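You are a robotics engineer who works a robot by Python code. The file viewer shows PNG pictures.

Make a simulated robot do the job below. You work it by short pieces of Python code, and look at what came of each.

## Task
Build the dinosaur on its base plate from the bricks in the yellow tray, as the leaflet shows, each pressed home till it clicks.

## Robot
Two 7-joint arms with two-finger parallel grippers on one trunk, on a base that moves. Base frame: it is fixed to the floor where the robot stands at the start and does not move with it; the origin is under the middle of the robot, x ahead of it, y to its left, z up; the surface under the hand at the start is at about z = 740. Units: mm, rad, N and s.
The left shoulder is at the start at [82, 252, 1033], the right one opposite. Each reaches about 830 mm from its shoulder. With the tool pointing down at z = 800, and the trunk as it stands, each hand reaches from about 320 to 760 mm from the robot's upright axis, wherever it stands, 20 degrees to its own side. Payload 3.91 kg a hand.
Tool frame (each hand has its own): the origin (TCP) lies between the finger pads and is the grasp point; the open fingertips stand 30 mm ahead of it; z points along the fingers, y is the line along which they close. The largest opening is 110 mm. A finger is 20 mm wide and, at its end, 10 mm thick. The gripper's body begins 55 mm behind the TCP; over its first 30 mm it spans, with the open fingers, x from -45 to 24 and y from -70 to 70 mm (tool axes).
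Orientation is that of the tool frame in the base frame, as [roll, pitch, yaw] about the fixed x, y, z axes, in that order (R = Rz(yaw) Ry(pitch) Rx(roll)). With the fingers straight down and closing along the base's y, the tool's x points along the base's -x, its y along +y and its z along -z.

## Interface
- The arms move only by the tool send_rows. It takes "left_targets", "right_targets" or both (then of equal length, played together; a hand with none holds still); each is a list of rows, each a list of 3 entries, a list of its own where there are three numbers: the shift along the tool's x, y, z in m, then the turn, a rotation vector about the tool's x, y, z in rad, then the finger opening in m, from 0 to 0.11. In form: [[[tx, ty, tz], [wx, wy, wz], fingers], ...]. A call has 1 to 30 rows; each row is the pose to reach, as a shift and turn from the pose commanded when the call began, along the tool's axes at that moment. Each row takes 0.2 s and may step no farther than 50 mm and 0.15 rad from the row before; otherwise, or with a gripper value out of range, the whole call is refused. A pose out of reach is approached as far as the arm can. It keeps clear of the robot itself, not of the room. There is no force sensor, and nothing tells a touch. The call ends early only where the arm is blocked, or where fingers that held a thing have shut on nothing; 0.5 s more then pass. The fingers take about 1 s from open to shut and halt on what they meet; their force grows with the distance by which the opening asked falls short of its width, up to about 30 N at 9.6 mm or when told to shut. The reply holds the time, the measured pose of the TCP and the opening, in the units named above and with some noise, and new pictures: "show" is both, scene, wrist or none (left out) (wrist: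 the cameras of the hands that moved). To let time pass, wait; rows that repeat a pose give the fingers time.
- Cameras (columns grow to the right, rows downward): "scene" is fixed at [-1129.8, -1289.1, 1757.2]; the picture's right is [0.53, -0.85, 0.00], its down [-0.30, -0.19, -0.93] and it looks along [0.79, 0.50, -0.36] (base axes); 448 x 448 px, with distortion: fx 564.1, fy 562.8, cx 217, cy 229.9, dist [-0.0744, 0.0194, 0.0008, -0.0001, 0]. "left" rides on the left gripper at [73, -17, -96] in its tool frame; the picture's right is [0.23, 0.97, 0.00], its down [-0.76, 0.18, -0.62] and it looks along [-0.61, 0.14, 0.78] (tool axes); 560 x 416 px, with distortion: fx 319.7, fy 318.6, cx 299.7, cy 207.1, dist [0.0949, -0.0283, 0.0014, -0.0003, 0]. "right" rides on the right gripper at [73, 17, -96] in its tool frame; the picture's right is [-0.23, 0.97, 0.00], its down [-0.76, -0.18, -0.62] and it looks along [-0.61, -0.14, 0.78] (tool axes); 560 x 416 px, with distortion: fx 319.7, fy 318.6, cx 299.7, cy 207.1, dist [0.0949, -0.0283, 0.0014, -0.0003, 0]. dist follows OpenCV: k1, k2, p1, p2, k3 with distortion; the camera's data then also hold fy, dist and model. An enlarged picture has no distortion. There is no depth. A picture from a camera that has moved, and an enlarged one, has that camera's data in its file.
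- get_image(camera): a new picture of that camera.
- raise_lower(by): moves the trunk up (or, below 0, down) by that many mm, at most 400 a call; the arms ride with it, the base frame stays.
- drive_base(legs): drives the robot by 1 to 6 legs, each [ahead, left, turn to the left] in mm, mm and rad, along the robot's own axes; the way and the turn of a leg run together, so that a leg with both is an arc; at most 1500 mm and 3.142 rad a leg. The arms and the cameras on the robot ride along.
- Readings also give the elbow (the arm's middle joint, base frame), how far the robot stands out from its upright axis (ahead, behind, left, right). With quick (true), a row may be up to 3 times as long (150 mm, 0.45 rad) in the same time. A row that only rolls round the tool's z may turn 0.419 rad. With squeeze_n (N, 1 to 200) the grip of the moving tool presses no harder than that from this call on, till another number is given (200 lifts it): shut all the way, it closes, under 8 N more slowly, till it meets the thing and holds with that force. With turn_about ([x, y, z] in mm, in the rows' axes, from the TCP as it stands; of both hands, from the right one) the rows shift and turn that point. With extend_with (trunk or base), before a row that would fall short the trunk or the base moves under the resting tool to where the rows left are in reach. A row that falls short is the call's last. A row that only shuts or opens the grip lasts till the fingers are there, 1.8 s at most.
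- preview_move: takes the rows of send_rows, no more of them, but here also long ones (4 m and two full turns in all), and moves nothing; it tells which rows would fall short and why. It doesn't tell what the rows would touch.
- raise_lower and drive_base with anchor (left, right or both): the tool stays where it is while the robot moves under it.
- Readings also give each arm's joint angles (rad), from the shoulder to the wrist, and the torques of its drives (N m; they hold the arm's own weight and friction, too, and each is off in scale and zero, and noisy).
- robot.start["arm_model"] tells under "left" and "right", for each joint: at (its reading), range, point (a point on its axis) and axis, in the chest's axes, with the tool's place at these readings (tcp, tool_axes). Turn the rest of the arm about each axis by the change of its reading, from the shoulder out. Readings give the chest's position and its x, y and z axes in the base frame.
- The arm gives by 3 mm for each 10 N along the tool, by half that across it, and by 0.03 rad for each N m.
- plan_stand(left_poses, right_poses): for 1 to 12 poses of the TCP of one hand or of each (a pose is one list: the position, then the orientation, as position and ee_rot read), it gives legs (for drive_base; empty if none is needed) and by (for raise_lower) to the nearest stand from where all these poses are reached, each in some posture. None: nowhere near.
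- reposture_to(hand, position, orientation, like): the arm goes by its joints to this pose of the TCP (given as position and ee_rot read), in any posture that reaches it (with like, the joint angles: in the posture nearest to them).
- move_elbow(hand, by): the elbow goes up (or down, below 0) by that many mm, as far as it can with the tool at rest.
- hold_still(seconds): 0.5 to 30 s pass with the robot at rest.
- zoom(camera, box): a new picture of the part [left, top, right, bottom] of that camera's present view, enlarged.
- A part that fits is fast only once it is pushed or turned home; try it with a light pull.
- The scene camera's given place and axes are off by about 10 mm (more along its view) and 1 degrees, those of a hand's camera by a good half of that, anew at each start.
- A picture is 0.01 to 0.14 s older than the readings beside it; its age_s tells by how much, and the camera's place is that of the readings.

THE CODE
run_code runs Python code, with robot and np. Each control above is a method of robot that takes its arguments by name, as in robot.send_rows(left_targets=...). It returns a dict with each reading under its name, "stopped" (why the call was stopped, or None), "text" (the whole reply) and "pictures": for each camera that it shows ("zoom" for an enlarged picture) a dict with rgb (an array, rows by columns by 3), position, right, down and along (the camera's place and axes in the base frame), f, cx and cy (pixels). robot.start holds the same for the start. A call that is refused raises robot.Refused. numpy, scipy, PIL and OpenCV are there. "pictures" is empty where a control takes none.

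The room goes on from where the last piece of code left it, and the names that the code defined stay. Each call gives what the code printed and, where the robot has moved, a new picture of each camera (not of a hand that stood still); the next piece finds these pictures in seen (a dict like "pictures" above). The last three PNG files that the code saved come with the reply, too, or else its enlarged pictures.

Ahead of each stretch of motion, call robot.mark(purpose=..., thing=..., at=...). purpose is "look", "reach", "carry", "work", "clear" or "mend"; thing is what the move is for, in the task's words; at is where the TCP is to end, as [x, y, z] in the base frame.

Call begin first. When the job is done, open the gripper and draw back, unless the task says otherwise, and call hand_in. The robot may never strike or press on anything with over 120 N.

Request:
begin()

```text
The code runs in /workdir/runs/start0.
clock: 0.0
left_position: [429.8, -38.4, 1084.9]
left_ee_rot: [-3.141, 0.001, 3.14]
left_finger_gap: 109.9
left_joint angles: [2.438, 0.035, -1.15, 1.48, 1.834, -2.011, 1.562]
left_joint torques: [17.12, 1.49, 6.68, -1.86, 0.14, 0.02, -0.04]
left_elbow: [397.5, 234.8, 1135.6]
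right_position: [411.7, -433.3, 987.7]
right_ee_rot: [-3.14, -0.001, 3.141]
right_finger_gap: 109.9
right_joint angles: [0.454, 1.957, 0.332, 1.976, 1.991, -1.578, 0.497]
right_joint torques: [12.43, 13.2, 8.32, -3.1, 0.07, -0.1, 0.0]
right_elbow: [127.7, -555.9, 1161.3]
trunk travel left (down, up): [-294.0, 220.0]
robot x, y, heading: [1.4, -0.4, 0.004]
stands out: [488.0, 316.0, 318.0, 634.0]
chest position: [65.2, 0.9, 1044.6]
chest axes: [[0.8299, 0.0, -0.5578], [0.0, 1.0, 0.0], [0.5578, 0.0, 0.8299]]
at 0 s; pictures: scene, right, left
```

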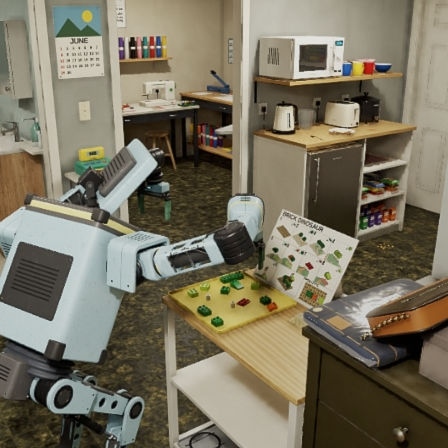

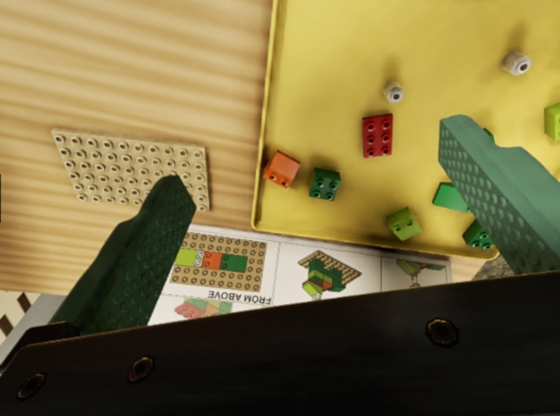

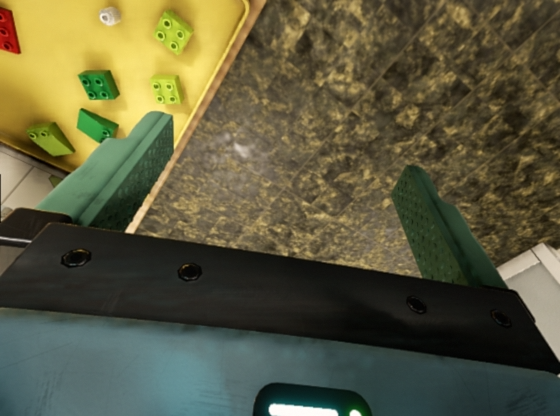

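```python
from PIL import Image
import cv2
print(robot.start.keys())
for k,v in robot.start['pictures'].items():
    print(k,{a:b for a,b in v.items() if a!='rgb'})
print(robot.start['arm_model'])
r=robot.zoom(camera='scene',box=[255,205,365,315])
print(r['text']); print({a:b for a,b in r['pictures']['zoom'].items() if a!='rgb'}, r['pictures']['zoom']['rgb'].shape)
Image.fromarray(r['pictures']['zoom']['rgb']).save('a.png')
r=robot.zoom(camera='scene',box=[165,230,315,380])
Image.fromarray(r['pictures']['zoom']['rgb']).save('b.png')
```

```text
dict_keys(['stopped', 'text', 'clock', 'left_position', 'left_ee_rot', 'left_finger_gap', 'left_joint angles', 'left_joint torques', 'left_elbow', 'right_position', 'right_ee_rot', 'right_finger_gap', 'right_joint angles', 'right_joint torques', 'right_elbow', 'trunk travel left (down, up)', 'robot x, y, heading', 'stands out', 'chest position', 'chest axes', 'pictures', 'arm_model'])
scene {'position': array([-1129.8, -1289.1,  1757.2]), 'right': array([ 0.5306, -0.8476,  0.    ]), 'down': array([-0.3017, -0.1888, -0.9345]), 'along': array([ 0.7921,  0.4958, -0.3559]), 'f': 564.1, 'cx': 217.0, 'cy': 229.9, 'fy': 562.8, 'dist': array([-0.0744,  0.0194,  0.0008, -0.0001,  0.    ]), 'model': 'radial', 'age_s': 0.072}
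right {'position': array([ 338.7, -417.9, 1082. ]), 'right': array([2.270e-01, 9.739e-01, 5.000e-04]), 'down': array([ 0.7618, -0.178 ,  0.6228]), 'along': array([ 0.6066, -0.141 , -0.7823]), 'f': 319.7, 'cx': 299.7, 'cy': 207.1, 'fy': 318.6, 'dist': array([ 0.0949, -0.0283,  0.0014, -0.0003,  0.    ]), 'model': 'radial', 'age_s': 0.038}
left {'position': array([ 357.1,  -55.4, 1179.8]), 'right': array([-0.2267,  0.9739,  0.0011]), 'down': array([0.762 , 0.1766, 0.6231]), 'along': array([ 0.6066,  0.1421, -0.7822]), 'f': 319.7, 'cx': 299.7, 'cy': 207.1, 'fy': 318.6, 'dist': array([ 0.0949, -0.0283,  0.0014, -0.0003,  0.    ]), 'model': 'radial', 'age_s': 0.034}
{'left': {'at': [2.4391, 0.03543, -1.14982, 1.47934, 1.83364, -2.0101, 1.56277], 'range': [[-1.15192, 2.96706], [-0.40143, 2.56563], [-2.56563, 2.56563], [0.03491, 2.51327], [-2.86234, 2.86234], [-2.00713, 2.00713], [-3.00197, 3.00197]], 'point': [[20.0, 182.0, 0.0], [20.0, 252.0, 0.0], [84.5, 255.5, 76.1], [226.2, 236.5, 262.5], [223.6, 151.0, 319.6], [175.4, -38.0, 394.2], [206.1, -38.0, 348.6]], 'axis': [[0.0, -1.0, 0.0], [-0.7632, 0.0, 0.6462], [-0.6458, -0.0355, -0.7627], [0.7059, -0.4084, -0.5787], [0.2307, 0.9051, -0.3572], [-0.8301, -0.0085, -0.5576], [-0.5576, -0.0001, 0.8301]], 'slides': [False, False, False, False, False, False, False], 'tcp': [281.3, -38.0, 236.5], 'tool_axes': [[-0.8301, -0.0005, -0.5576], [-0.0005, 1.0, -0.0002], [0.5576, 0.0001, -0.8301]]}, 'right': {'at': [0.45309, 1.95634, 0.33126, 1.97484, 1.99125, -1.57795, 0.49672], 'range': [[-1.15192, 2.96706], [-0.40143, 2.56563], [-2.56563, 2.56563], [0.03491, 2.51327], [-2.86234, 2.86234], [-2.00713, 2.00713], [-3.00197, 3.00197]], 'point': [[20.0, -182.0, 0.0], [20.0, -252.0, 0.0], [3.6, -344.5, 33.8], [-13.2, -556.7, 133.1], [62.0, -533.9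, 199.3], [213.5, -434.3, 303.1], [244.2, -434.3, 257.4]], 'axis': [[0.0, -1.0, 0.0], [-0.8991, 0.0, -0.4377], [-0.1646, -0.9266, 0.3381], [-0.6759, 0.3556, 0.6455], [0.7252, 0.4768, 0.4967], [0.3956, -0.879, 0.2661], [0.5583, 0.0001, -0.8297]], 'slides': [False, False, False, False, False, False, False], 'tcp': [319.6, -434.3, 145.4], 'tool_axes': [[-0.8297, -0.0002, -0.5583], [-0.0002, 1.0, 0.0], [0.5583, 0.0001, -0.8297]]}}
4.04 times; it has an f, cx and cy of its own
{'position': array([-1129.8, -1289.1,  1757.2]), 'right': array([ 0.5306, -0.8476,  0.    ]), 'down': array([-0.3017, -0.1888, -0.9345]), 'along': array([ 0.7921,  0.4958, -0.3559]), 'f': 2276.6, 'cx': -153.5, 'cy': 101.3, 'age_s': 0.072} (448, 448, 3)
at 0 s; pictures: a.png, b.png
```

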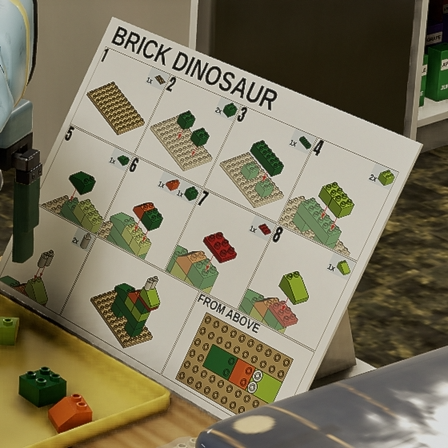

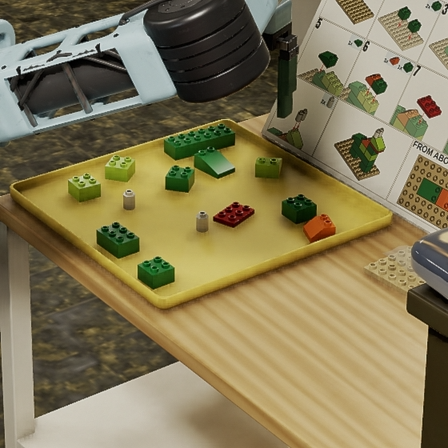

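```python
def zm(cam,box,name=None):
    r=robot.zoom(camera=cam,box=[float(b) for b in box])
    p=r['pictures']['zoom']
    if name: Image.fromarray(p['rgb']).save(name)
    return p
def sheet(ims,name,cols=2):
    h=max(i.shape[0] for i in ims); w=max(i.shape[1] for i in ims)
    rows=(len(ims)+cols-1)//cols
    o=np.zeros((rows*h,cols*w,3),np.uint8)
    for n,i in enumerate(ims):
        o[n//cols*h:n//cols*h+i.shape[0],n%cols*w:n%cols*w+i.shape[1]]=i
    Image.fromarray(o).save(name)
def sc(u,v): return 255+u*110/448,205+v*110/448
cs=[(122,100),(188,130),(268,158),(345,195),(78,185),(143,210),(215,245),(300,280),(40,268),(128,305),(245,360)]
ims=[]
for c in cs:
    u,v=sc(*c); h=16
    ims.append(zm('scene',[u-h,v-h,u+h,v+h])['rgb'])
print(ims[0].shape)
sheet(ims[:4],'a.png');sheet(ims[4:8],'b.png');sheet(ims[8:],'c.png')
```

```text
(448, 448, 3)
at 0 s; pictures: a.png, b.png, c.png
```

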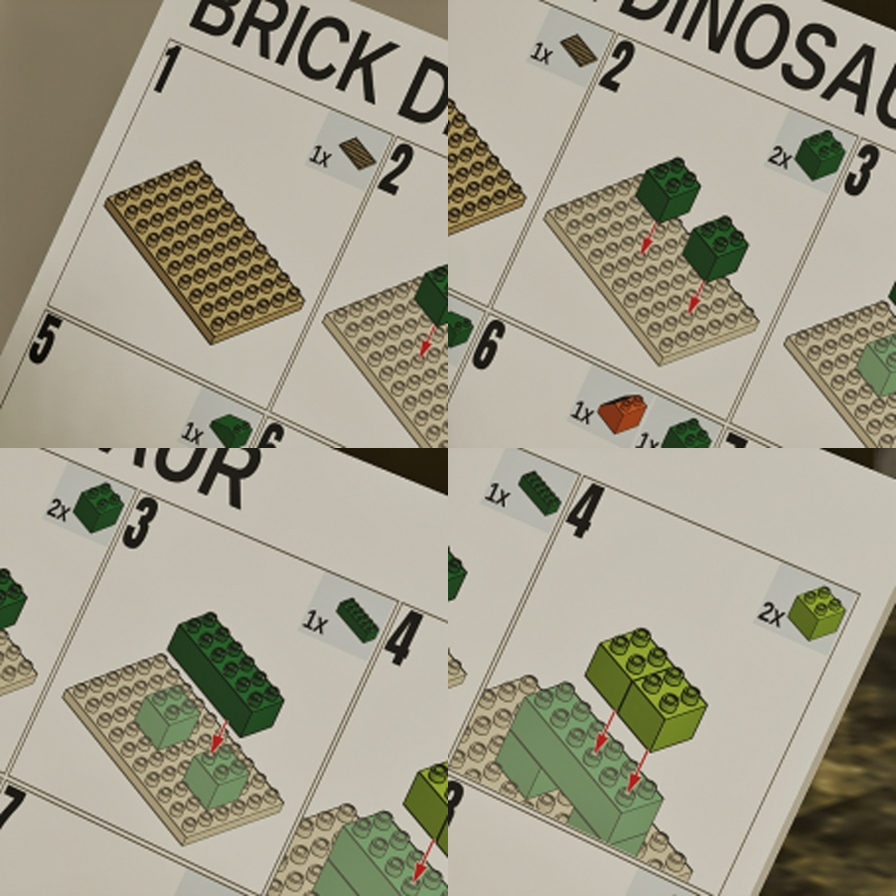

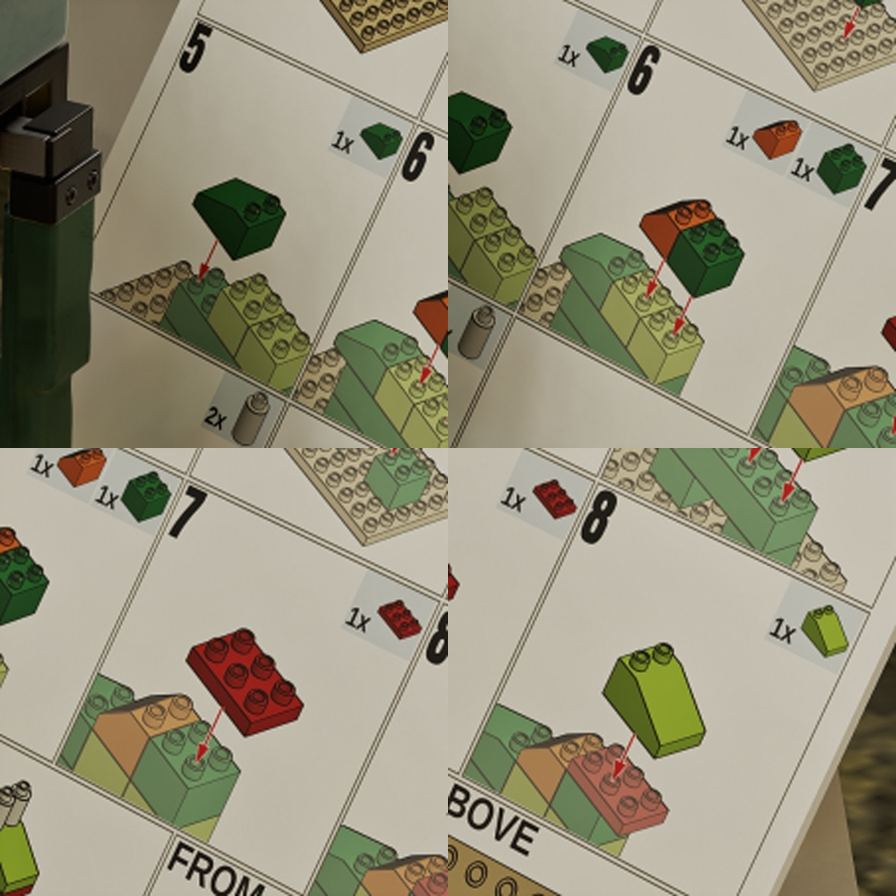

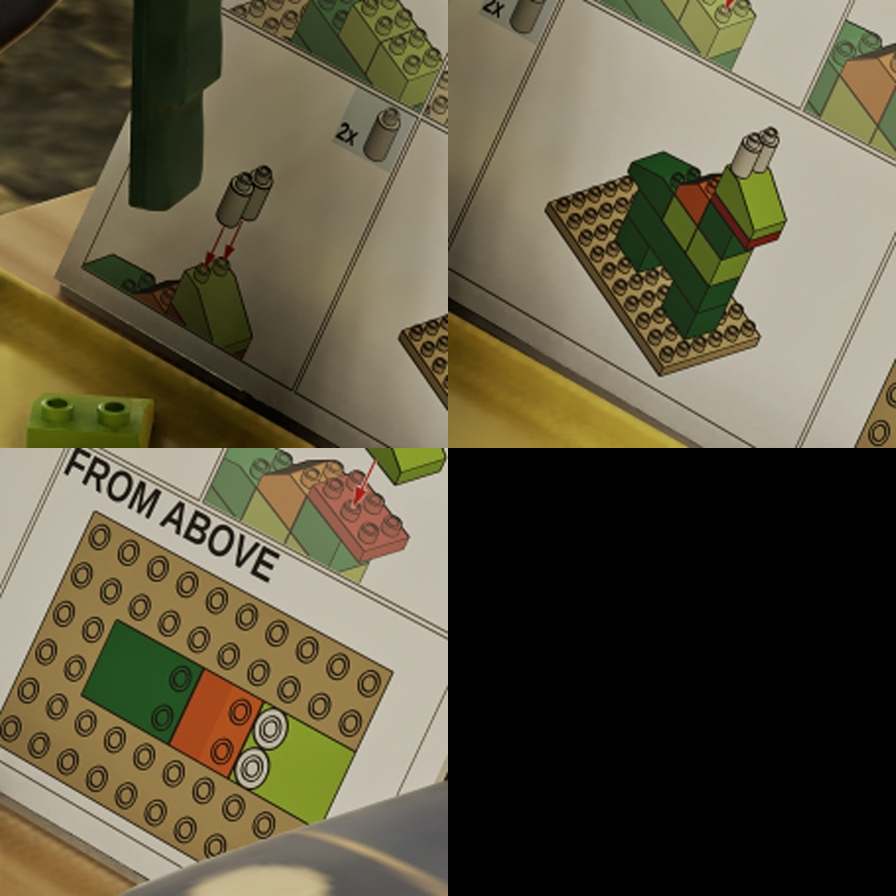

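```python
ims=[zm('right',[40,100,220,234])['rgb'],zm('right',[250,110,430,244])['rgb'],zm('right',[380,130,560,264])['rgb'],zm('left',[10,0,210,150])['rgb']]
sheet(ims,'a.png')
ims=[zm('scene',[180,270,230,320])['rgb'],zm('scene',[215,260,265,310])['rgb'],zm('scene',[190,290,240,340])['rgb'],zm('scene',[235,280,285,330])['rgb']]
sheet(ims,'b.png')
ims=[zm('scene',[265,280,335,350])['rgb'],zm('scene',[150,150,448,448])['rgb'],zm('right',[140,210,300,330])['rgb'],zm('right',[280,220,440,340])['rgb']]
sheet(ims,'c.png')
```

```text
at 0 s; pictures: a.png, b.png, c.png
```

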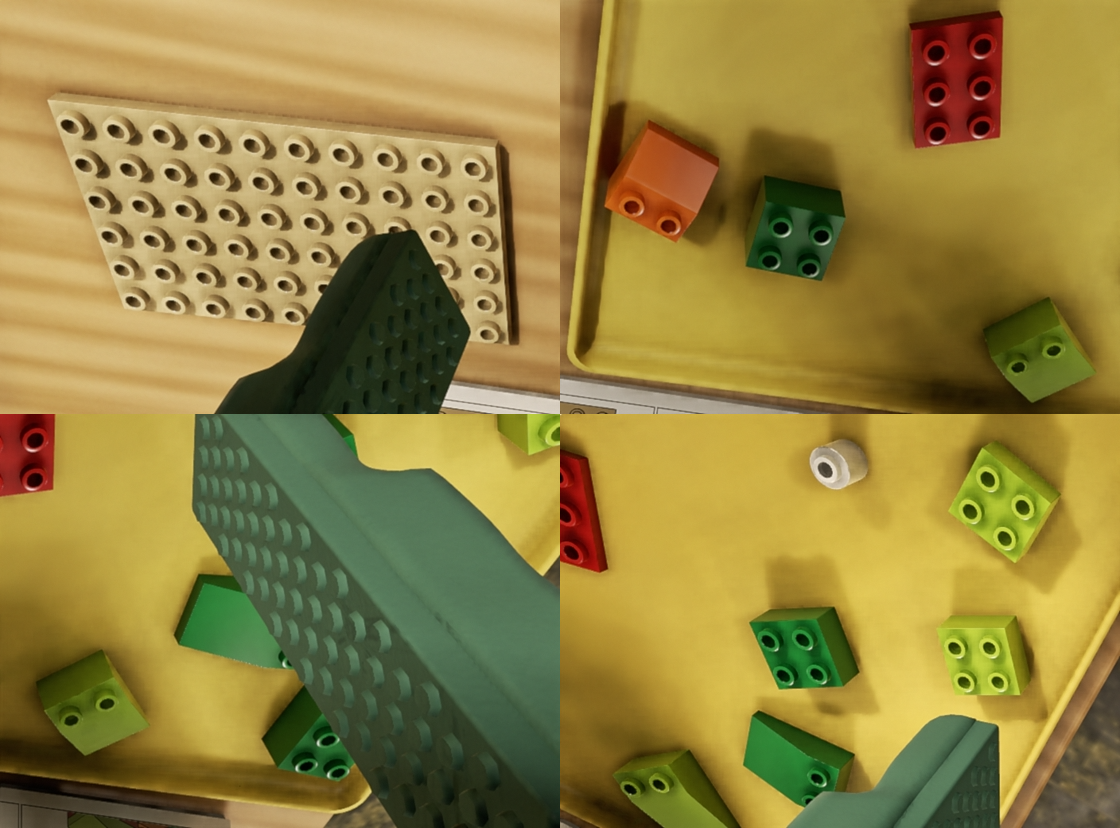

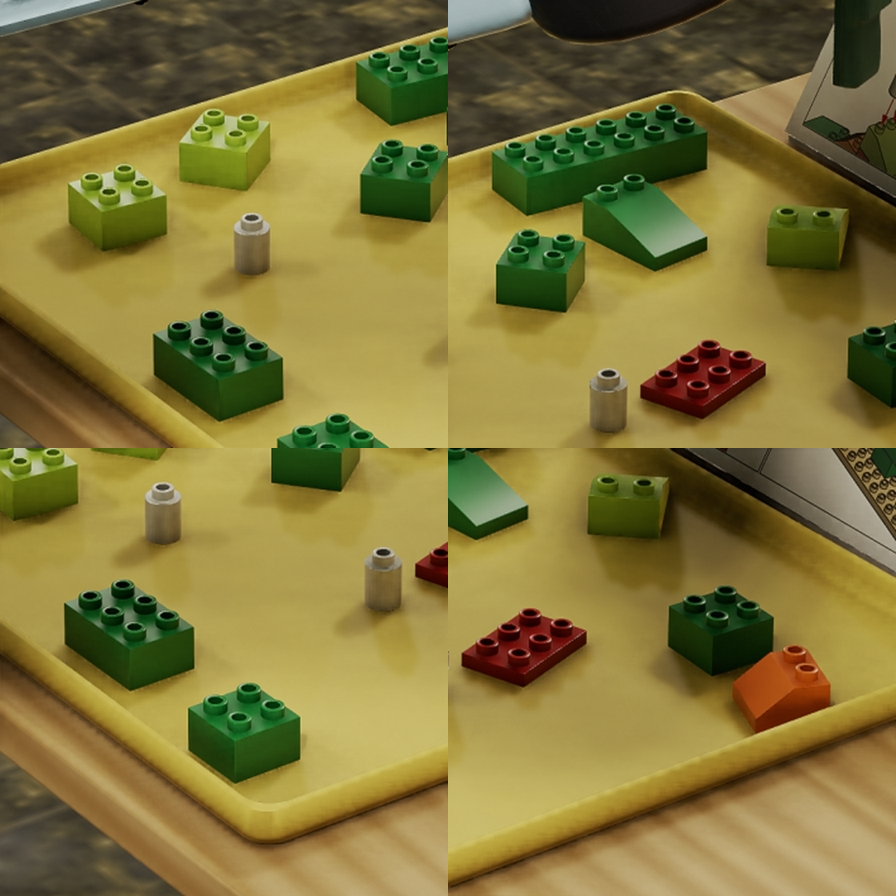

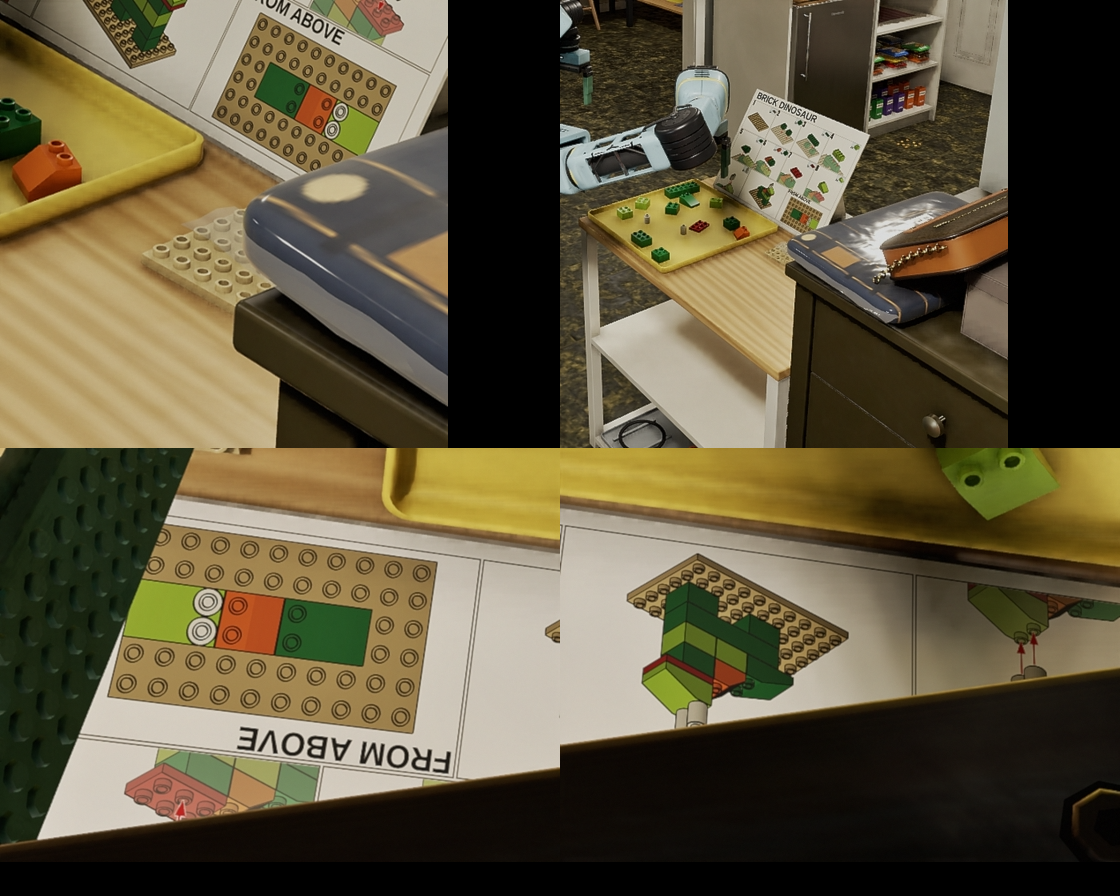

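```python
from scipy.spatial.transform import Rotation as Rot
from scipy.optimize import least_squares
np.set_printoptions(precision=3,suppress=True,linewidth=160)
def ray(p,u,v):
    if 'dist' in p:
        K=np.array([[p['f'],0,p['cx']],[0,p['fy'],p['cy']],[0,0,1]])
        x,y=cv2.undistortPoints(np.array([[[u,v]]],float),K,np.array(p['dist']))[0,0]
    else: x,y=(u-p['cx'])/p['f'],(v-p['cy'])/p['f']
    return p['along']+x*p['right']+y*p['down']
def hit(p,u,v,z):
    d=ray(p,u,v); return p['position']+d*(z-p['position'][2])/d[2]
P=robot.start['pictures']
z1=zm('right',[40,100,220,234]); print({a:b for a,b in z1.items() if a!='rgb'},z1['rgb'].shape)
for z in (745,750,755):
    a,b,c,d=[hit(z1,*q,z) for q in [(71,124),(476,168),(133,301),(487,333)]]
    print(z,a,b,c,d,np.linalg.norm(a-b)/9,np.linalg.norm(c-d)/9,np.linalg.norm(a-c)/5,np.linalg.norm(b-d)/5)
R=P['right']
for n,q in dict(orange=(281,172),g=(324,187),red=(377,137),w1=(395,94),w2=(520,65),ls=(403,224),gs=(452,198),g6=(483,238),trayc=(255,228),trayc2=(495,258),leaf1=(190,226),leaf2=(450,260)).items(): print(n,hit(R,*q,760 if n[:4] not in('tray','leaf') else 742))
S=P['scene']
def s2(u,v): return 165+u*150/448,230+v*150/448
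for n,q in dict(l1=(85,181),l2=(120,162),g6=(200,135),g1=(180,172),gs=(212,158),ls=(268,162),w2=(129,193),w1=(202,214),red=(234,209),g2=(299,203),o=(320,222),sp=(118,233),g3=(156,266)).items(): print(n,hit(S,*s2(*q),762))
for n,q in dict(t1=(12,188),t2=(160,303),t3=(391,213),t4=(228,121),pl=(364,268),lf=(262,134)).items(): print(n,hit(S,*s2(*q),748))
r=robot.get_image(camera='right'); print(r.keys(), r['text'])
```

```text
{'position': array([ 338.7, -417.9, 1082. ]), 'right': array([0.227, 0.974, 0.001]), 'down': array([ 0.762, -0.178,  0.623]), 'along': array([ 0.607, -0.141, -0.782]), 'f': 996.0, 'cx': 788.2, 'cy': 330.1, 'age_s': 0.038} (414, 560, 3)
745 [ 444.253 -715.681  745.   ] [ 495.591 -577.018  745.   ] [ 521.761 -744.647  745.   ] [ 571.891 -606.136  745.   ] 16.429081944499913 16.367120010333817 16.54885535832002 16.333502506321928
750 [ 442.687 -711.263  750.   ] [ 493.263 -574.657  750.   ] [ 519.045 -739.799  750.   ] [ 568.431 -603.343  750.   ] 16.185327019507326 16.12428440187188 16.30332337970993 16.091165673883907
755 [ 441.121 -706.845  755.   ] [ 490.935 -572.296  755.   ] [ 516.329 -734.952  755.   ] [ 564.971 -600.55   755.   ] 15.941572094514747 15.881448793409955 16.057791401099838 15.848828841445902
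orange [ 531.511 -485.376  760.   ]
g [ 564.386 -439.771  760.   ]
red [ 512.226 -371.858  760.   ]
w1 [ 469.829 -351.357  760.   ]
w2 [ 471.048 -240.711  760.   ]
ls [ 647.665 -348.566  760.   ]
gs [ 616.988 -289.31   760.   ]
g6 [ 696.917 -246.176  760.   ]
trayc [ 625.121 -550.145  742.   ]
trayc2 [ 764.336 -215.489  742.   ]
leaf1 [ 600.362 -637.499  742.   ]
leaf2 [ 755.449 -278.835  742.   ]
l1 [ 476.795 -176.126  762.   ]
l2 [ 547.171 -184.25   762.   ]
g6 [ 675.012 -231.674  762.   ]
g1 [ 564.192 -266.887  762.   ]
gs [ 622.163 -281.529  762.   ]
ls [ 651.101 -350.53   762.   ]
w2 [ 478.801 -242.631  762.   ]
w1 [ 479.432 -350.378  762.   ]
red [ 512.037 -377.637  762.   ]
g2 [ 569.384 -439.305  762.   ]
o [ 538.434 -484.584  762.   ]
sp [ 383.062 -288.558  762.   ]
g3 [ 339.704 -370.244  762.   ]
t1 [432.236 -91.273 748.   ]
t2 [ 291.234 -405.955  748.   ]
t3 [ 630.625 -538.889  748.   ]
t4 [ 761.082 -226.922  748.   ]
pl [ 486.943 -569.715  748.   ]
lf [ 748.907 -288.363  748.   ]
dict_keys(['stopped', 'text', 'taken', 'pictures']) taken
at 0 s; pictures: 027_zoom.png
```

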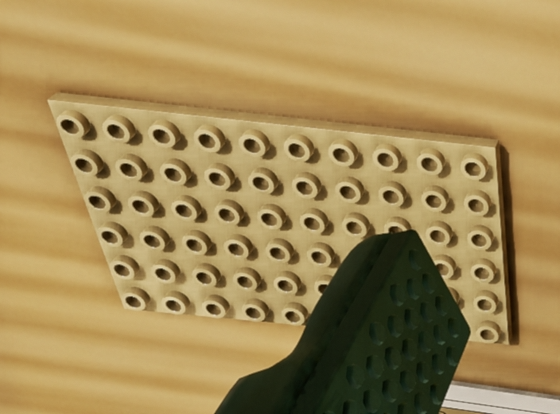

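```python
import time
def mosaic(cam='right',box=(0,0,560,330),S=4.0):
    """undistorted, S-times enlarged pinhole picture stitched of zooms"""
    f0,cx0,cy0=319.7,299.7,207.1
    W,H=int((box[2]-box[0])*S),int((box[3]-box[1])*S)
    f=f0*S; cx=(cx0-box[0])*S; cy=(cy0-box[1])*S
    tw,th=560/S,414/S
    nx=max(1,int(np.ceil((box[2]-box[0]-tw)/(tw*0.85)))+1); ny=max(1,int(np.ceil((box[3]-box[1]-th)/(th*0.85)))+1)
    acc=np.zeros((H,W,3),np.float32); ws=np.zeros((H,W),np.float32); tiles=[]
    for x in np.linspace(box[0],box[2]-tw,nx):
        for y in np.linspace(box[1],box[3]-th,ny):
            p=zm(cam,[x,y,x+tw,y+th]); tiles.append(p)
            s=f/p['f']; M=np.array([[s,0,cx-s*p['cx']],[0,s,cy-s*p['cy']]])
            h,w=p['rgb'].shape[:2]
            wt=np.minimum.outer(np.minimum(np.arange(h),np.arange(h)[::-1]),np.minimum(np.arange(w),np.arange(w)[::-1])).astype(np.float32)
            wt=np.clip(wt,0,60)**2
            ww=cv2.warpAffine(wt,M,(W,H))
            acc+=cv2.warpAffine(p['rgb'].astype(np.float32),M,(W,H),flags=cv2.INTER_CUBIC,borderMode=cv2.BORDER_REPLICATE)*ww[...,None]; ws+=ww
    rgb=np.clip(acc/np.maximum(ws,1e-6)[...,None],0,255).astype(np.uint8)
    o=dict(rgb=rgb,f=f,cx=cx,cy=cy)
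    for k in ('position','right','down','along'): o[k]=np.mean([t[k] for t in tiles],0)
    o['spread']=np.std([t['position'] for t in tiles],0); o['n']=len(tiles)
    return o
t=time.time()
M0=mosaic(); print(time.time()-t,M0['spread'],M0['n'],M0['rgb'].shape)
Image.fromarray(M0['rgb']).save('a.png')
F0=[zm('right',[125,165,218,234]),zm('right',[425,105,518,174])]
sheet([f['rgb'] for f in F0],'b.png')
ML=mosaic('left',(0,0,280,230)); Image.fromarray(ML['rgb']).save('c.png')
print(robot.start['right_position'],robot.start['right_ee_rot'])
```

```text
12.374752044677734 [0. 0. 0.] 20 (1320, 2240, 3)
[411.7, -433.3, 987.7] [-3.14, -0.001, 3.141]
at 0 s; pictures: b.png, c.png
```

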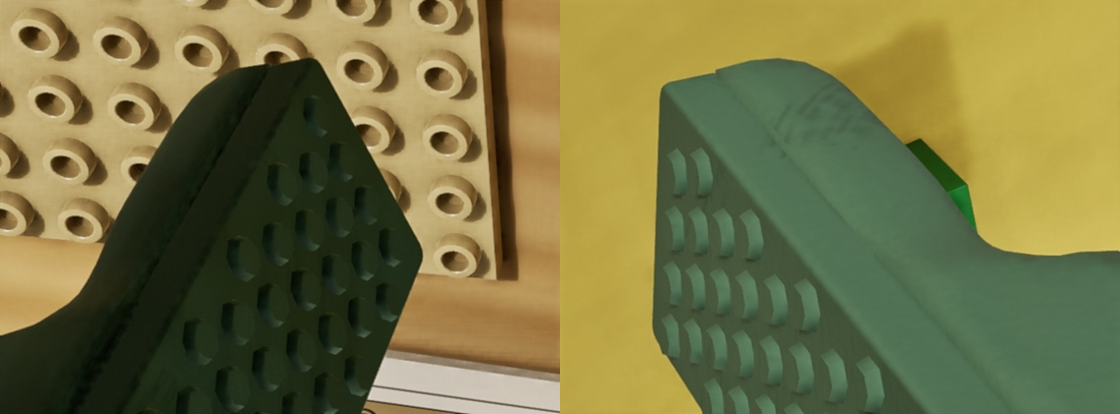

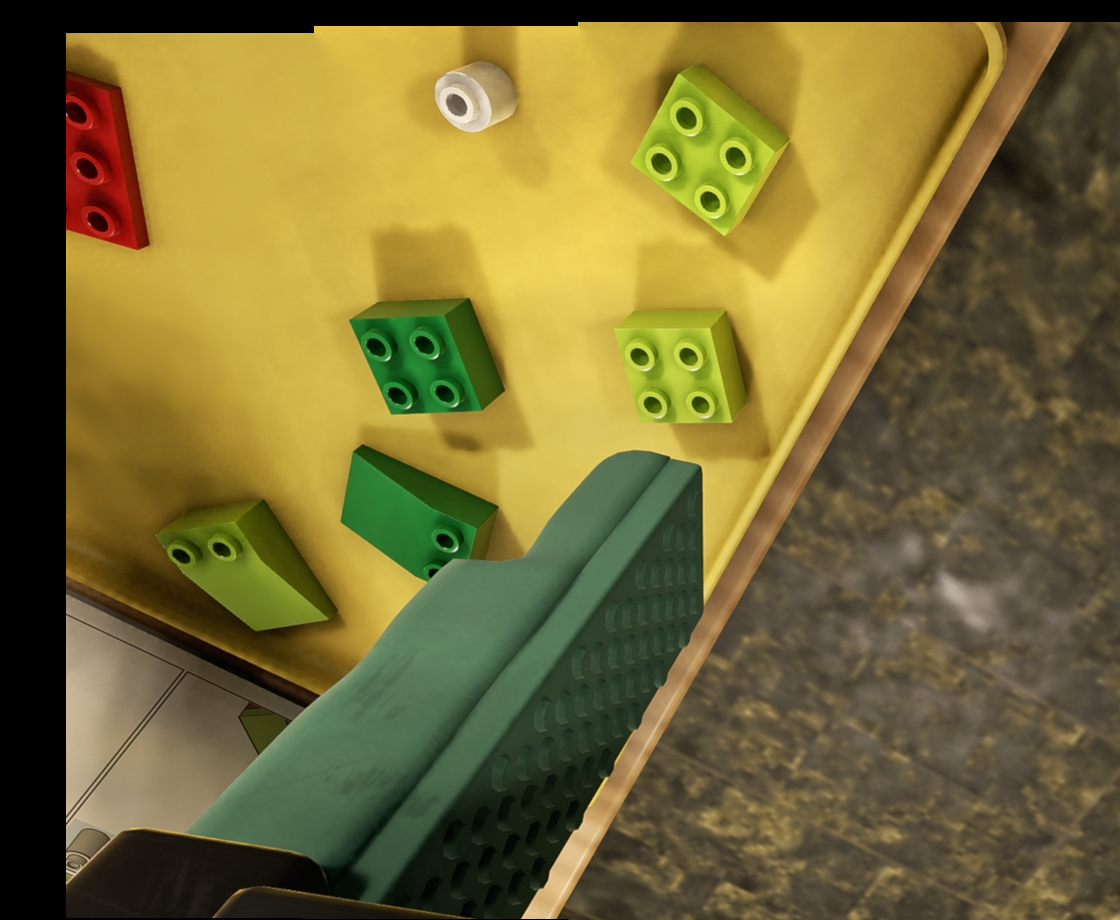

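View /workdir/runs/start0/a.png

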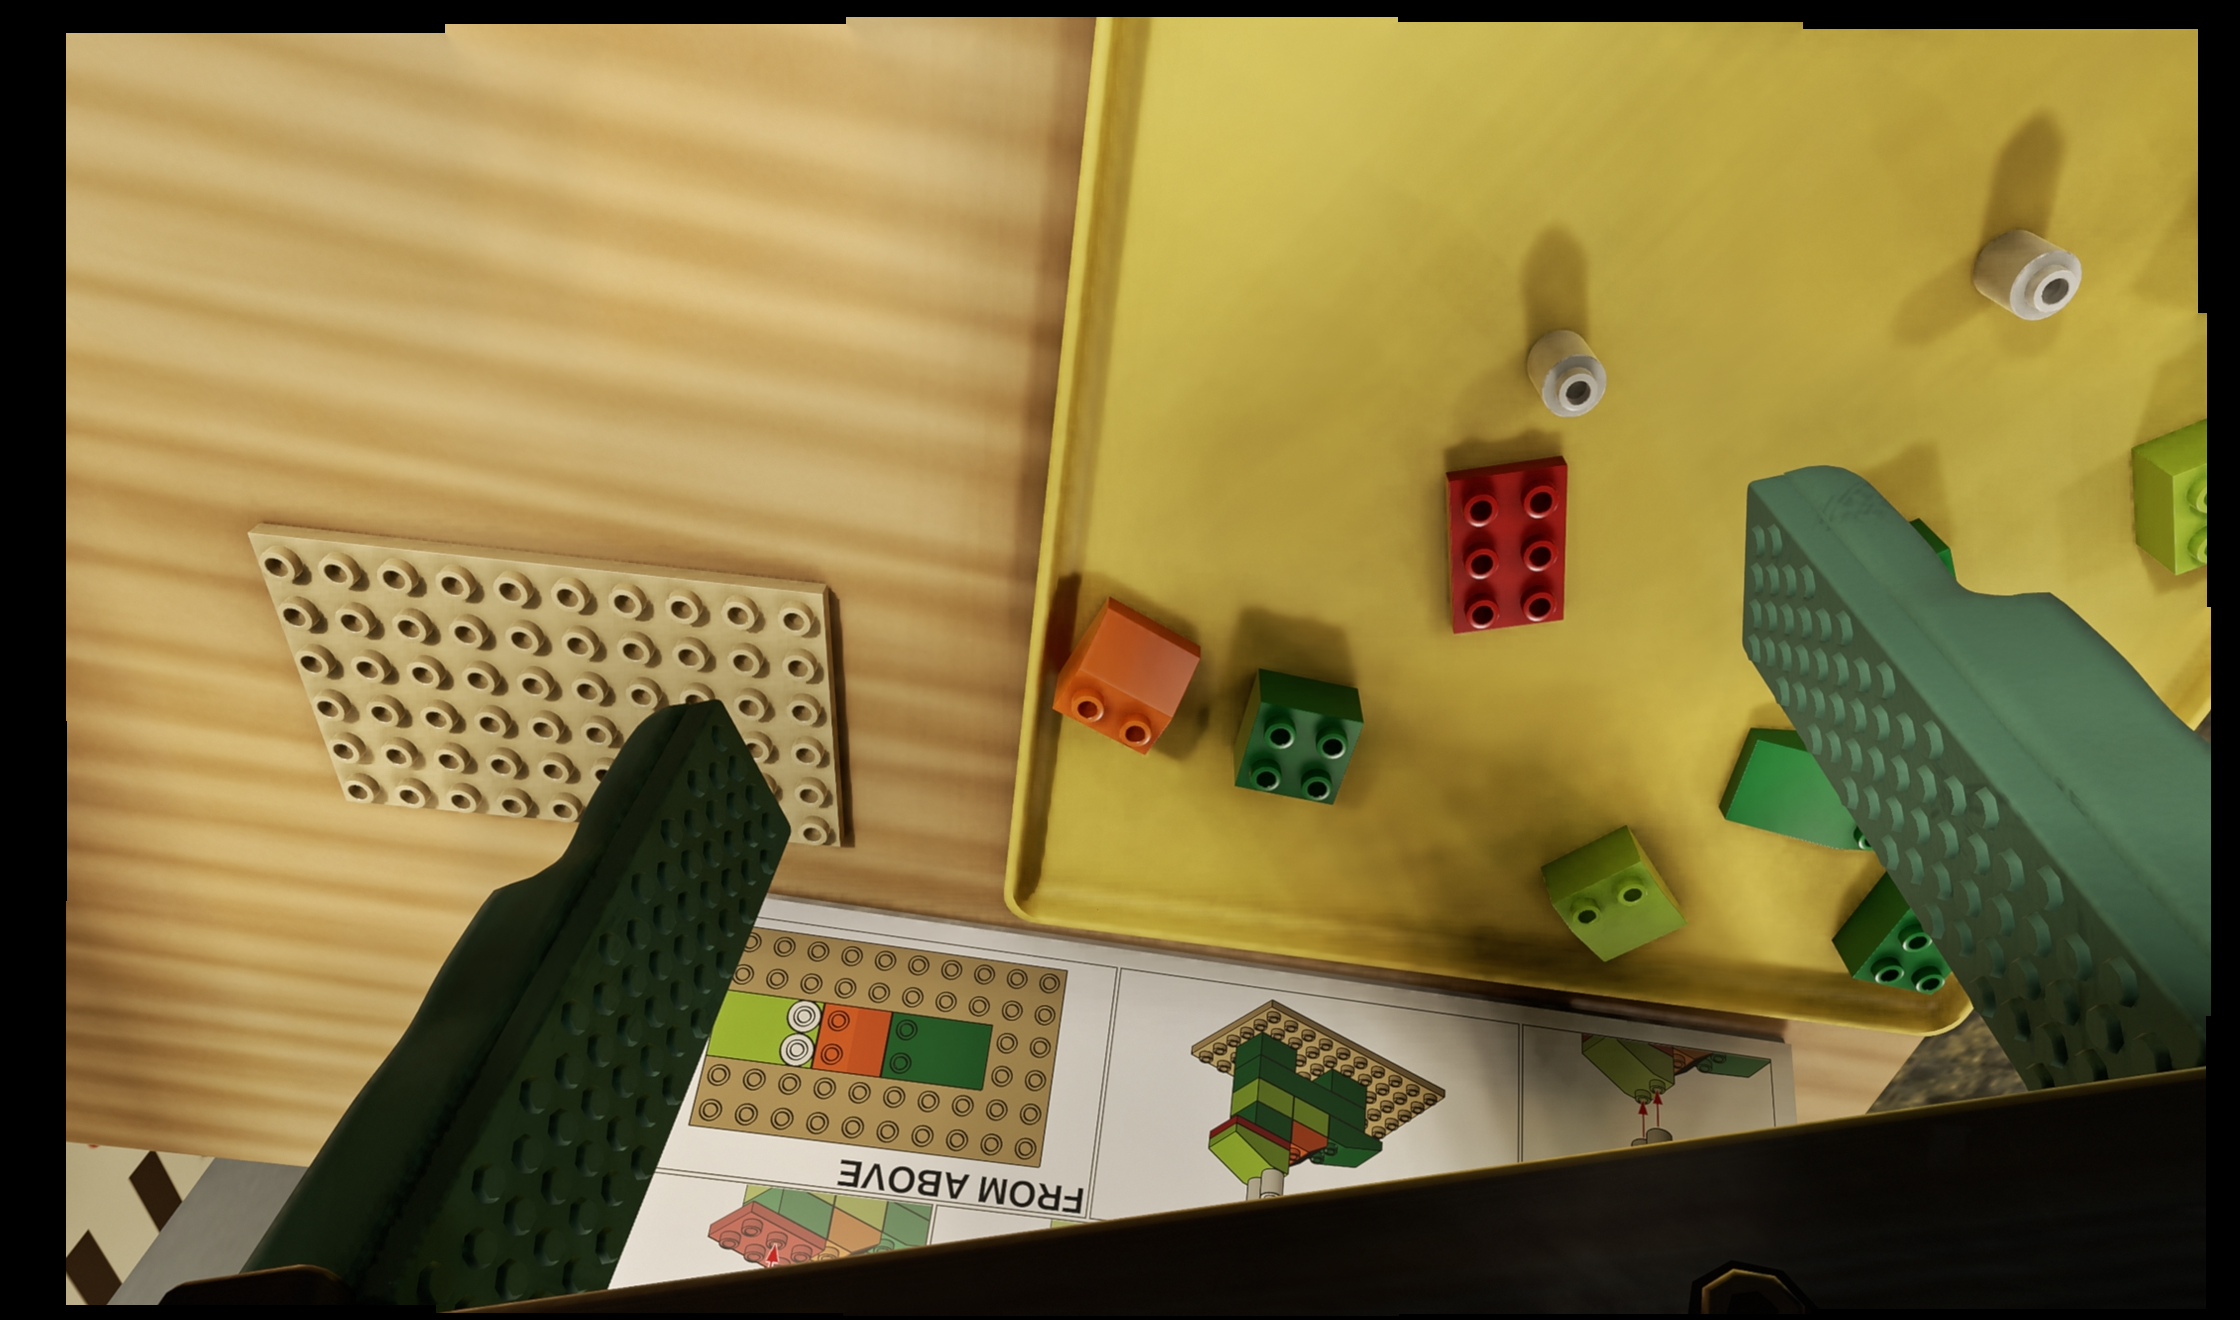

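```python
from scipy.ndimage import map_coordinates
from scipy.spatial import ConvexHull
D=dict(ro=4.7,ri=3.0,hs=4.5,H=19.2,Hp=6.4,gap=0.1,lip=4.0,rc=7.8,flat=16.0)
def T_(R,p):
    T=np.eye(4); T[:3,:3]=R; T[:3,3]=p; return T
def Tz(x,y,z,yaw): return T_(Rot.from_euler('z',yaw,degrees=True).as_matrix(),[x,y,z])
def Tv(v): return T_(Rot.from_rotvec(v[3:6]).as_matrix(),v[:3])
def ap(T,P): return np.asarray(P,float)@T[:3,:3].T+T[:3,3]
inv=np.linalg.inv
def camT(p):
    R=np.array([p['right'],p['down'],p['along']]).T; U,_,V=np.linalg.svd(R); return T_(U@V,p['position'])
def desc(T): return np.r_[T[:3,3],Rot.from_matrix(T[:3,:3]).as_euler('xyz',degrees=True)].round(2)
def hull(P): return np.unique(ConvexHull(P).equations.round(6),axis=0)
def prism(cx,cy,r,z0,z1,n=16):
    a=np.arange(n)*2*np.pi/n
    return np.vstack([np.c_[np.cos(a),np.sin(a),0*a,-(r+cx*np.cos(a)+cy*np.sin(a))],[[0,0,1,-z1],[0,0,-1,z0]]])
def boxh(lo,hi): return np.array([[1,0,0,-hi[0]],[-1,0,0,lo[0]],[0,1,0,-hi[1]],[0,-1,0,lo[1]],[0,0,1,-hi[2]],[0,0,-1,lo[2]]],float)
def model(kind,d=None):
    d=d or D
    nx,ny,H,sl={'b22':(2,2,d['H'],0),'b23':(3,2,d['H'],0),'b26':(6,2,d['H'],0),'p23':(3,2,d['Hp'],0),'base':(10,6,d['Hp'],0),'s22':(2,2,d['H'],1),'s23':(3,2,d['H'],1),'cyl':(1,1,d['H'],0)}[kind]
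    Ps,Ts,Ls,Hs=[],[],[],[]
    def line(a,b,n,lab):
        a,b=np.array(a,float),np.array(b,float); s=(np.arange(n)+1)/(n+1)
        Ps.append(a+s[:,None]*(b-a)); Ts.append(np.tile((b-a)/np.linalg.norm(b-a),(n,1))); Ls.extend([lab]*n)
    def circ(x,y,z,r,n,lab):
        a=np.arange(n)*2*np.pi/n; Ps.append(np.c_[x+r*np.cos(a),y+r*np.sin(a),0*a+z]); Ts.append(np.c_[-np.sin(a),np.cos(a),0*a]); Ls.extend([lab]*n)
    X,Y=nx*8-d['gap'],ny*8-d['gap']
    st=[((i-(nx-1)/2)*16,(j-(ny-1)/2)*16) for i in range(nx) for j in range(ny) if not sl or i==nx-1]
    for x,y in st:
        n=12 if kind=='base' else 24
        circ(x,y,H+d['hs'],d['ro'],n,'o'); circ(x,y,H+d['hs'],d['ri'],n,'i'); Hs.append(prism(x,y,d['ro'],H-0.5,H+d['hs']))
    if kind=='cyl':
        circ(0,0,H,d['rc'],40,'t'); circ(0,0,0,d['rc'],40,'b'); Hs.append(prism(0,0,d['rc']-0.05,0,H,48))
    else:
        prof=[(-X,0),(X,0),(X,H),(nx*8-d['flat'],H),(-X,d['lip'])] if sl else [(-X,0),(X,0),(X,H),(-X,H)]
        for k,(x,z) in enumerate(prof):
            x2,z2=prof[(k+1)%len(prof)]
            line((x,-Y,z),(x,Y,z),ny*10,'b' if z==0 else 't')
            vert=(k==1 or k==len(prof)-1)
            n=(10 if (H>10 and not(sl and k>1)) else 3) if vert else (10 if (sl and k==2) else nx*10)
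            for y in(-Y,Y): line((x,y,z),(x2,y,z2),n,'v' if vert else ('b' if k==0 else 't'))
        Hs.append(hull(np.array([(x,y,z) for x,z in prof for y in(-Y,Y)])))
    return dict(P=np.vstack(Ps),T=np.vstack(Ts),L=np.array(Ls),H=Hs,studs=np.array([(x,y,H+d['hs']) for x,y in st]),kind=kind)
def blocked(P,c,Hs,eps=0.08):
    """P points, c camera, both in the frame of the hulls"""
    out=np.zeros(len(P),bool); dv=c-P
    for h in Hs:
        a=P@h[:,:3].T+h[:,3]+eps; b=dv@h[:,:3].T
        with np.errstate(divide='ignore',invalid='ignore'): t=-a/b
        lo=np.max(np.where(b<0,t,0),1); hi=np.min(np.where(b>0,t,1),1)
        out|=(np.maximum(lo,0)<np.minimum(hi,1))
    return out
def prj(im,Pc): return np.c_[im['cx']+im['f']*Pc[:,0]/Pc[:,2],im['cy']+im['f']*Pc[:,1]/Pc[:,2]]
def visible(im,m,Tc,occ=()):
    v=~blocked(m['P'],inv(Tc)[:3,3],m['H']); Pc=ap(Tc,m['P'])
    for To,Hs in occ:
        Ti=inv(To); v&=~blocked(ap(Ti,Pc),Ti[:3,3],Hs)
    uv=prj(im,Pc); h,w=im['rgb'].shape[:2]
    v&=(Pc[:,2]>10)&(uv[:,0]>12)&(uv[:,0]<w-13)&(uv[:,1]>12)&(uv[:,1]<h-13)
    if 'ok' not in im: im['ok']=cv2.erode(cv2.dilate((im['rgb'].max(2)>0).astype(np.uint8),np.ones((9,9))),np.ones((31,31)))>0
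    i=np.where(v)[0]; v[i]=im['ok'][uv[i,1].astype(int),uv[i,0].astype(int)]
    return v
def edges(im,m,Tc,w,occ=(),labs='oitvb',thr=1.0):
    if 'g' not in im: im['g']=cv2.GaussianBlur(np.sqrt(im['rgb'].astype(np.float32)+8)*16,(0,0),0.9)
    v=visible(im,m,Tc,occ)&np.isin(m['L'],list(labs)); idx=np.where(v)[0]
    uv=prj(im,ap(Tc,m['P'][idx])); t=prj(im,ap(Tc,m['P'][idx]+0.05*m['T'][idx]))-uv
    t/=np.linalg.norm(t,axis=1)[:,None]+1e-12; n=np.c_[-t[:,1],t[:,0]]
    s=np.arange(-w-1,w+1.01,0.5); pr=0
    for k in(-1.5,0,1.5):
        q=uv[:,None]+s[None,:,None]*n[:,None]+k*t[:,None]
        pr=pr+np.stack([map_coordinates(im['g'][...,c],[q[...,1],q[...,0]],order=1,mode='nearest') for c in range(3)],-1)/3
    g=np.linalg.norm(pr[:,2:]-pr[:,:-2],axis=2); s=s[1:-1]
    pk=np.zeros_like(g,bool); pk[:,1:-1]=(g[:,1:-1]>=g[:,2:])&(g[:,1:-1]>g[:,:-2])
    scv=np.where(pk,g*np.exp(-0.5*(s/(0.7*w))**2),0); k=np.clip(scv.argmax(1),1,len(s)-2); r=np.arange(len(k))
    a,b,c=g[r,k-1],g[r,k],g[r,k+1]; off=s[k]+0.5*np.clip(0.5*(a-c)/(a-2*b+c-1e-9),-1,1)
    ok=(scv.max(1)>0)&(b>thr)
    return idx[ok],(uv+off[:,None]*n)[ok],n[ok],np.sqrt(np.clip(b[ok]/8,0.1,1))
def fit(im,m,Tc,ws=(8,5,3,2,2),occ=(),dof=(0,1,2,3,4,5),labs='oitvb'):
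    dof=list(dof)
    for w in ws:
        idx,q,n,wt=edges(im,m,Tc,w,occ,labs)
        def mk(x):
            v=np.zeros(6); v[dof]=x; v[3:]/=20; return Tc@Tv(v)
        f=lambda x: wt*((prj(im,ap(mk(x),m['P'][idx]))-q)*n).sum(1)
        s=least_squares(f,np.zeros(len(dof)),loss='cauchy',f_scale=max(0.4,w/5)); Tc=mk(s.x)
    return Tc,(len(idx),round(float(np.median(np.abs(s.fun/wt))),2))
def overlay(im,items,name=None,occ=(),pad=40,size=560):
    uvs=[prj(im,ap(Tc,m['P'][visible(im,m,Tc,occ)])) for m,Tc in items]; a=np.vstack(uvs)
    lo=a.min(0)-pad; hi=a.max(0)+pad; s=size/max(hi-lo)
    o=cv2.warpAffine(im['rgb'],np.array([[s,0,-lo[0]*s],[0,s,-lo[1]*s]]),(int((hi-lo)[0]*s),int((hi-lo)[1]*s)),flags=cv2.INTER_CUBIC)
    o=(255*(o/255.)**0.75).astype(np.uint8)
    for u,v in (a-lo)*s: cv2.circle(o,(int(u*16),int(v*16)),14,(255,0,255),-1,cv2.LINE_AA,4)
    if name: Image.fromarray(o).save(name)
    return o
def init2(im,m,loc,px,z0,Tw=None):
    """flat pose from local points and their pixels"""
    Tw=camT(im) if Tw is None else Tw; loc=np.array(loc,float); W=[]
    for l,(u,v) in zip(loc,px):
        d=Tw[:3,:3]@[(u-im['cx'])/im['f'],(v-im['cy'])/im['f'],1]; W.append(Tw[:3,3]+d*(z0+l[2]-Tw[2,3])/d[2])
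    W=np.array(W); a=loc[:,0]+1j*loc[:,1]; b=W[:,0]+1j*W[:,1]
    th=np.angle(((b-b.mean())*np.conj(a-a.mean())).sum()) if len(a)>1 else 0; c=b.mean()-np.exp(1j*th)*a.mean()
    return Tz(c.real,c.imag,z0,np.degrees(th))
mb=model('base')
# plate frame: +x toward the head (robot's right), +y toward the leaflet
loc=np.array([(72,-40,10.9),(-72,-40,10.9),(72,40,10.9),(-72,40,10.9)]); px=np.array([(276,567),(796,620),(359,792),(814,833)],float)
K=np.array([[M0['f'],0,M0['cx']],[0,M0['f'],M0['cy']],[0,0,1]])
T0=inv(camT(M0))@init2(M0,mb,loc,px,742)
s=least_squares(lambda x:(prj(M0,ap(T0@Tv(x),loc))-px).ravel(),np.zeros(6)); Tc=T0@Tv(s.x)
def toolT(r,h='right'): return T_(Rot.from_euler('xyz',r[h+'_ee_rot']).as_matrix(),r[h+'_position'])
Xn=inv(toolT(robot.start))@camT(M0); print(Xn)
def fingers(gap,mg=1.0):
    g=gap/2
    return [boxh((-11-mg,g-0.0,-60),(11+mg,g+13+mg,30+mg)),boxh((-11-mg,-g-13-mg,-60),(11+mg,-g+0.0,30+mg)),boxh((-13-mg,g,-60),(13+mg,g+20+mg,2+mg)),boxh((-13-mg,-g-20-mg,-60),(13+mg,-g,2+mg)),boxh((-45,-75,-85),(27,75,-53))]
occ=[(inv(Xn),fingers(104,4))]
Tc,q=fit(M0,mb,Tc,occ=occ,ws=(4,3,2,2),labs='oi'); print(desc(camT(M0)@Tc),q)
TP0c=Tc
def fitdims(im,kind,Tc,keys,occ=(),ws=(4,3,2,2),labs='oitvb'):
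    d=dict(D)
    for w in ws:
        idx,q,n,wt=edges(im,model(kind,d),Tc,w,occ,labs)
        def f(x):
            dd=dict(d); dd.update({k:d[k]+x[6+i] for i,k in enumerate(keys)})
            return wt*((prj(im,ap(Tc@Tv(x[:6]),model(kind,dd)['P'][idx]))-q)*n).sum(1)
        s=least_squares(f,np.zeros(6+len(keys)),loss='cauchy',f_scale=max(.4,w/5),x_scale='jac'); Tc=Tc@Tv(s.x[:6])
        for i,k in enumerate(keys): d[k]+=s.x[6+i]
    return Tc,d,np.median(np.abs(s.fun/wt))
Tc2,d,e=fitdims(M0,'base',Tc,['ro','ri','hs','gap','Hp'],occ); print(d,e,desc(camT(M0)@Tc2))
overlay(M0,[(model('base',d),Tc2)],'a.png',occ,size=1400)
for p in F0:
    print(prj(p,ap(inv(Xn),[(10,-55,30),(-10,-55,30),(10,55,30),(-10,55,30)])))
```

```text
[[ -0.226  -0.761  -0.608  73.103]
 [  0.974  -0.178  -0.139  15.207]
 [ -0.002  -0.623   0.782 -94.251]
 [  0.      0.      0.      1.   ]]
[ 504.92 -656.15  741.64   -0.13    0.04 -110.08] (797, 0.47)
{'ro': np.float64(4.638491946260479), 'ri': np.float64(2.7827192314220848), 'hs': np.float64(4.213344934105788), 'H': 19.2, 'Hp': np.float64(5.844782160597687), 'gap': np.float64(0.18376226427231498), 'lip': 4.0, 'rc': 7.8, 'flat': 16.0} 0.12537861642482898 [ 504.75 -655.87  742.9    -0.03    0.13 -110.02]
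[[ 316.683   29.286]
 [ 427.504  232.413]
 [1816.523 -287.466]
 [1811.058  -35.336]]
[[-1456.368   384.04 ]
 [-1344.631   588.847]
 [   55.879    64.667]
 [   50.369   318.883]]
at 0 s; pictures: a.png
```

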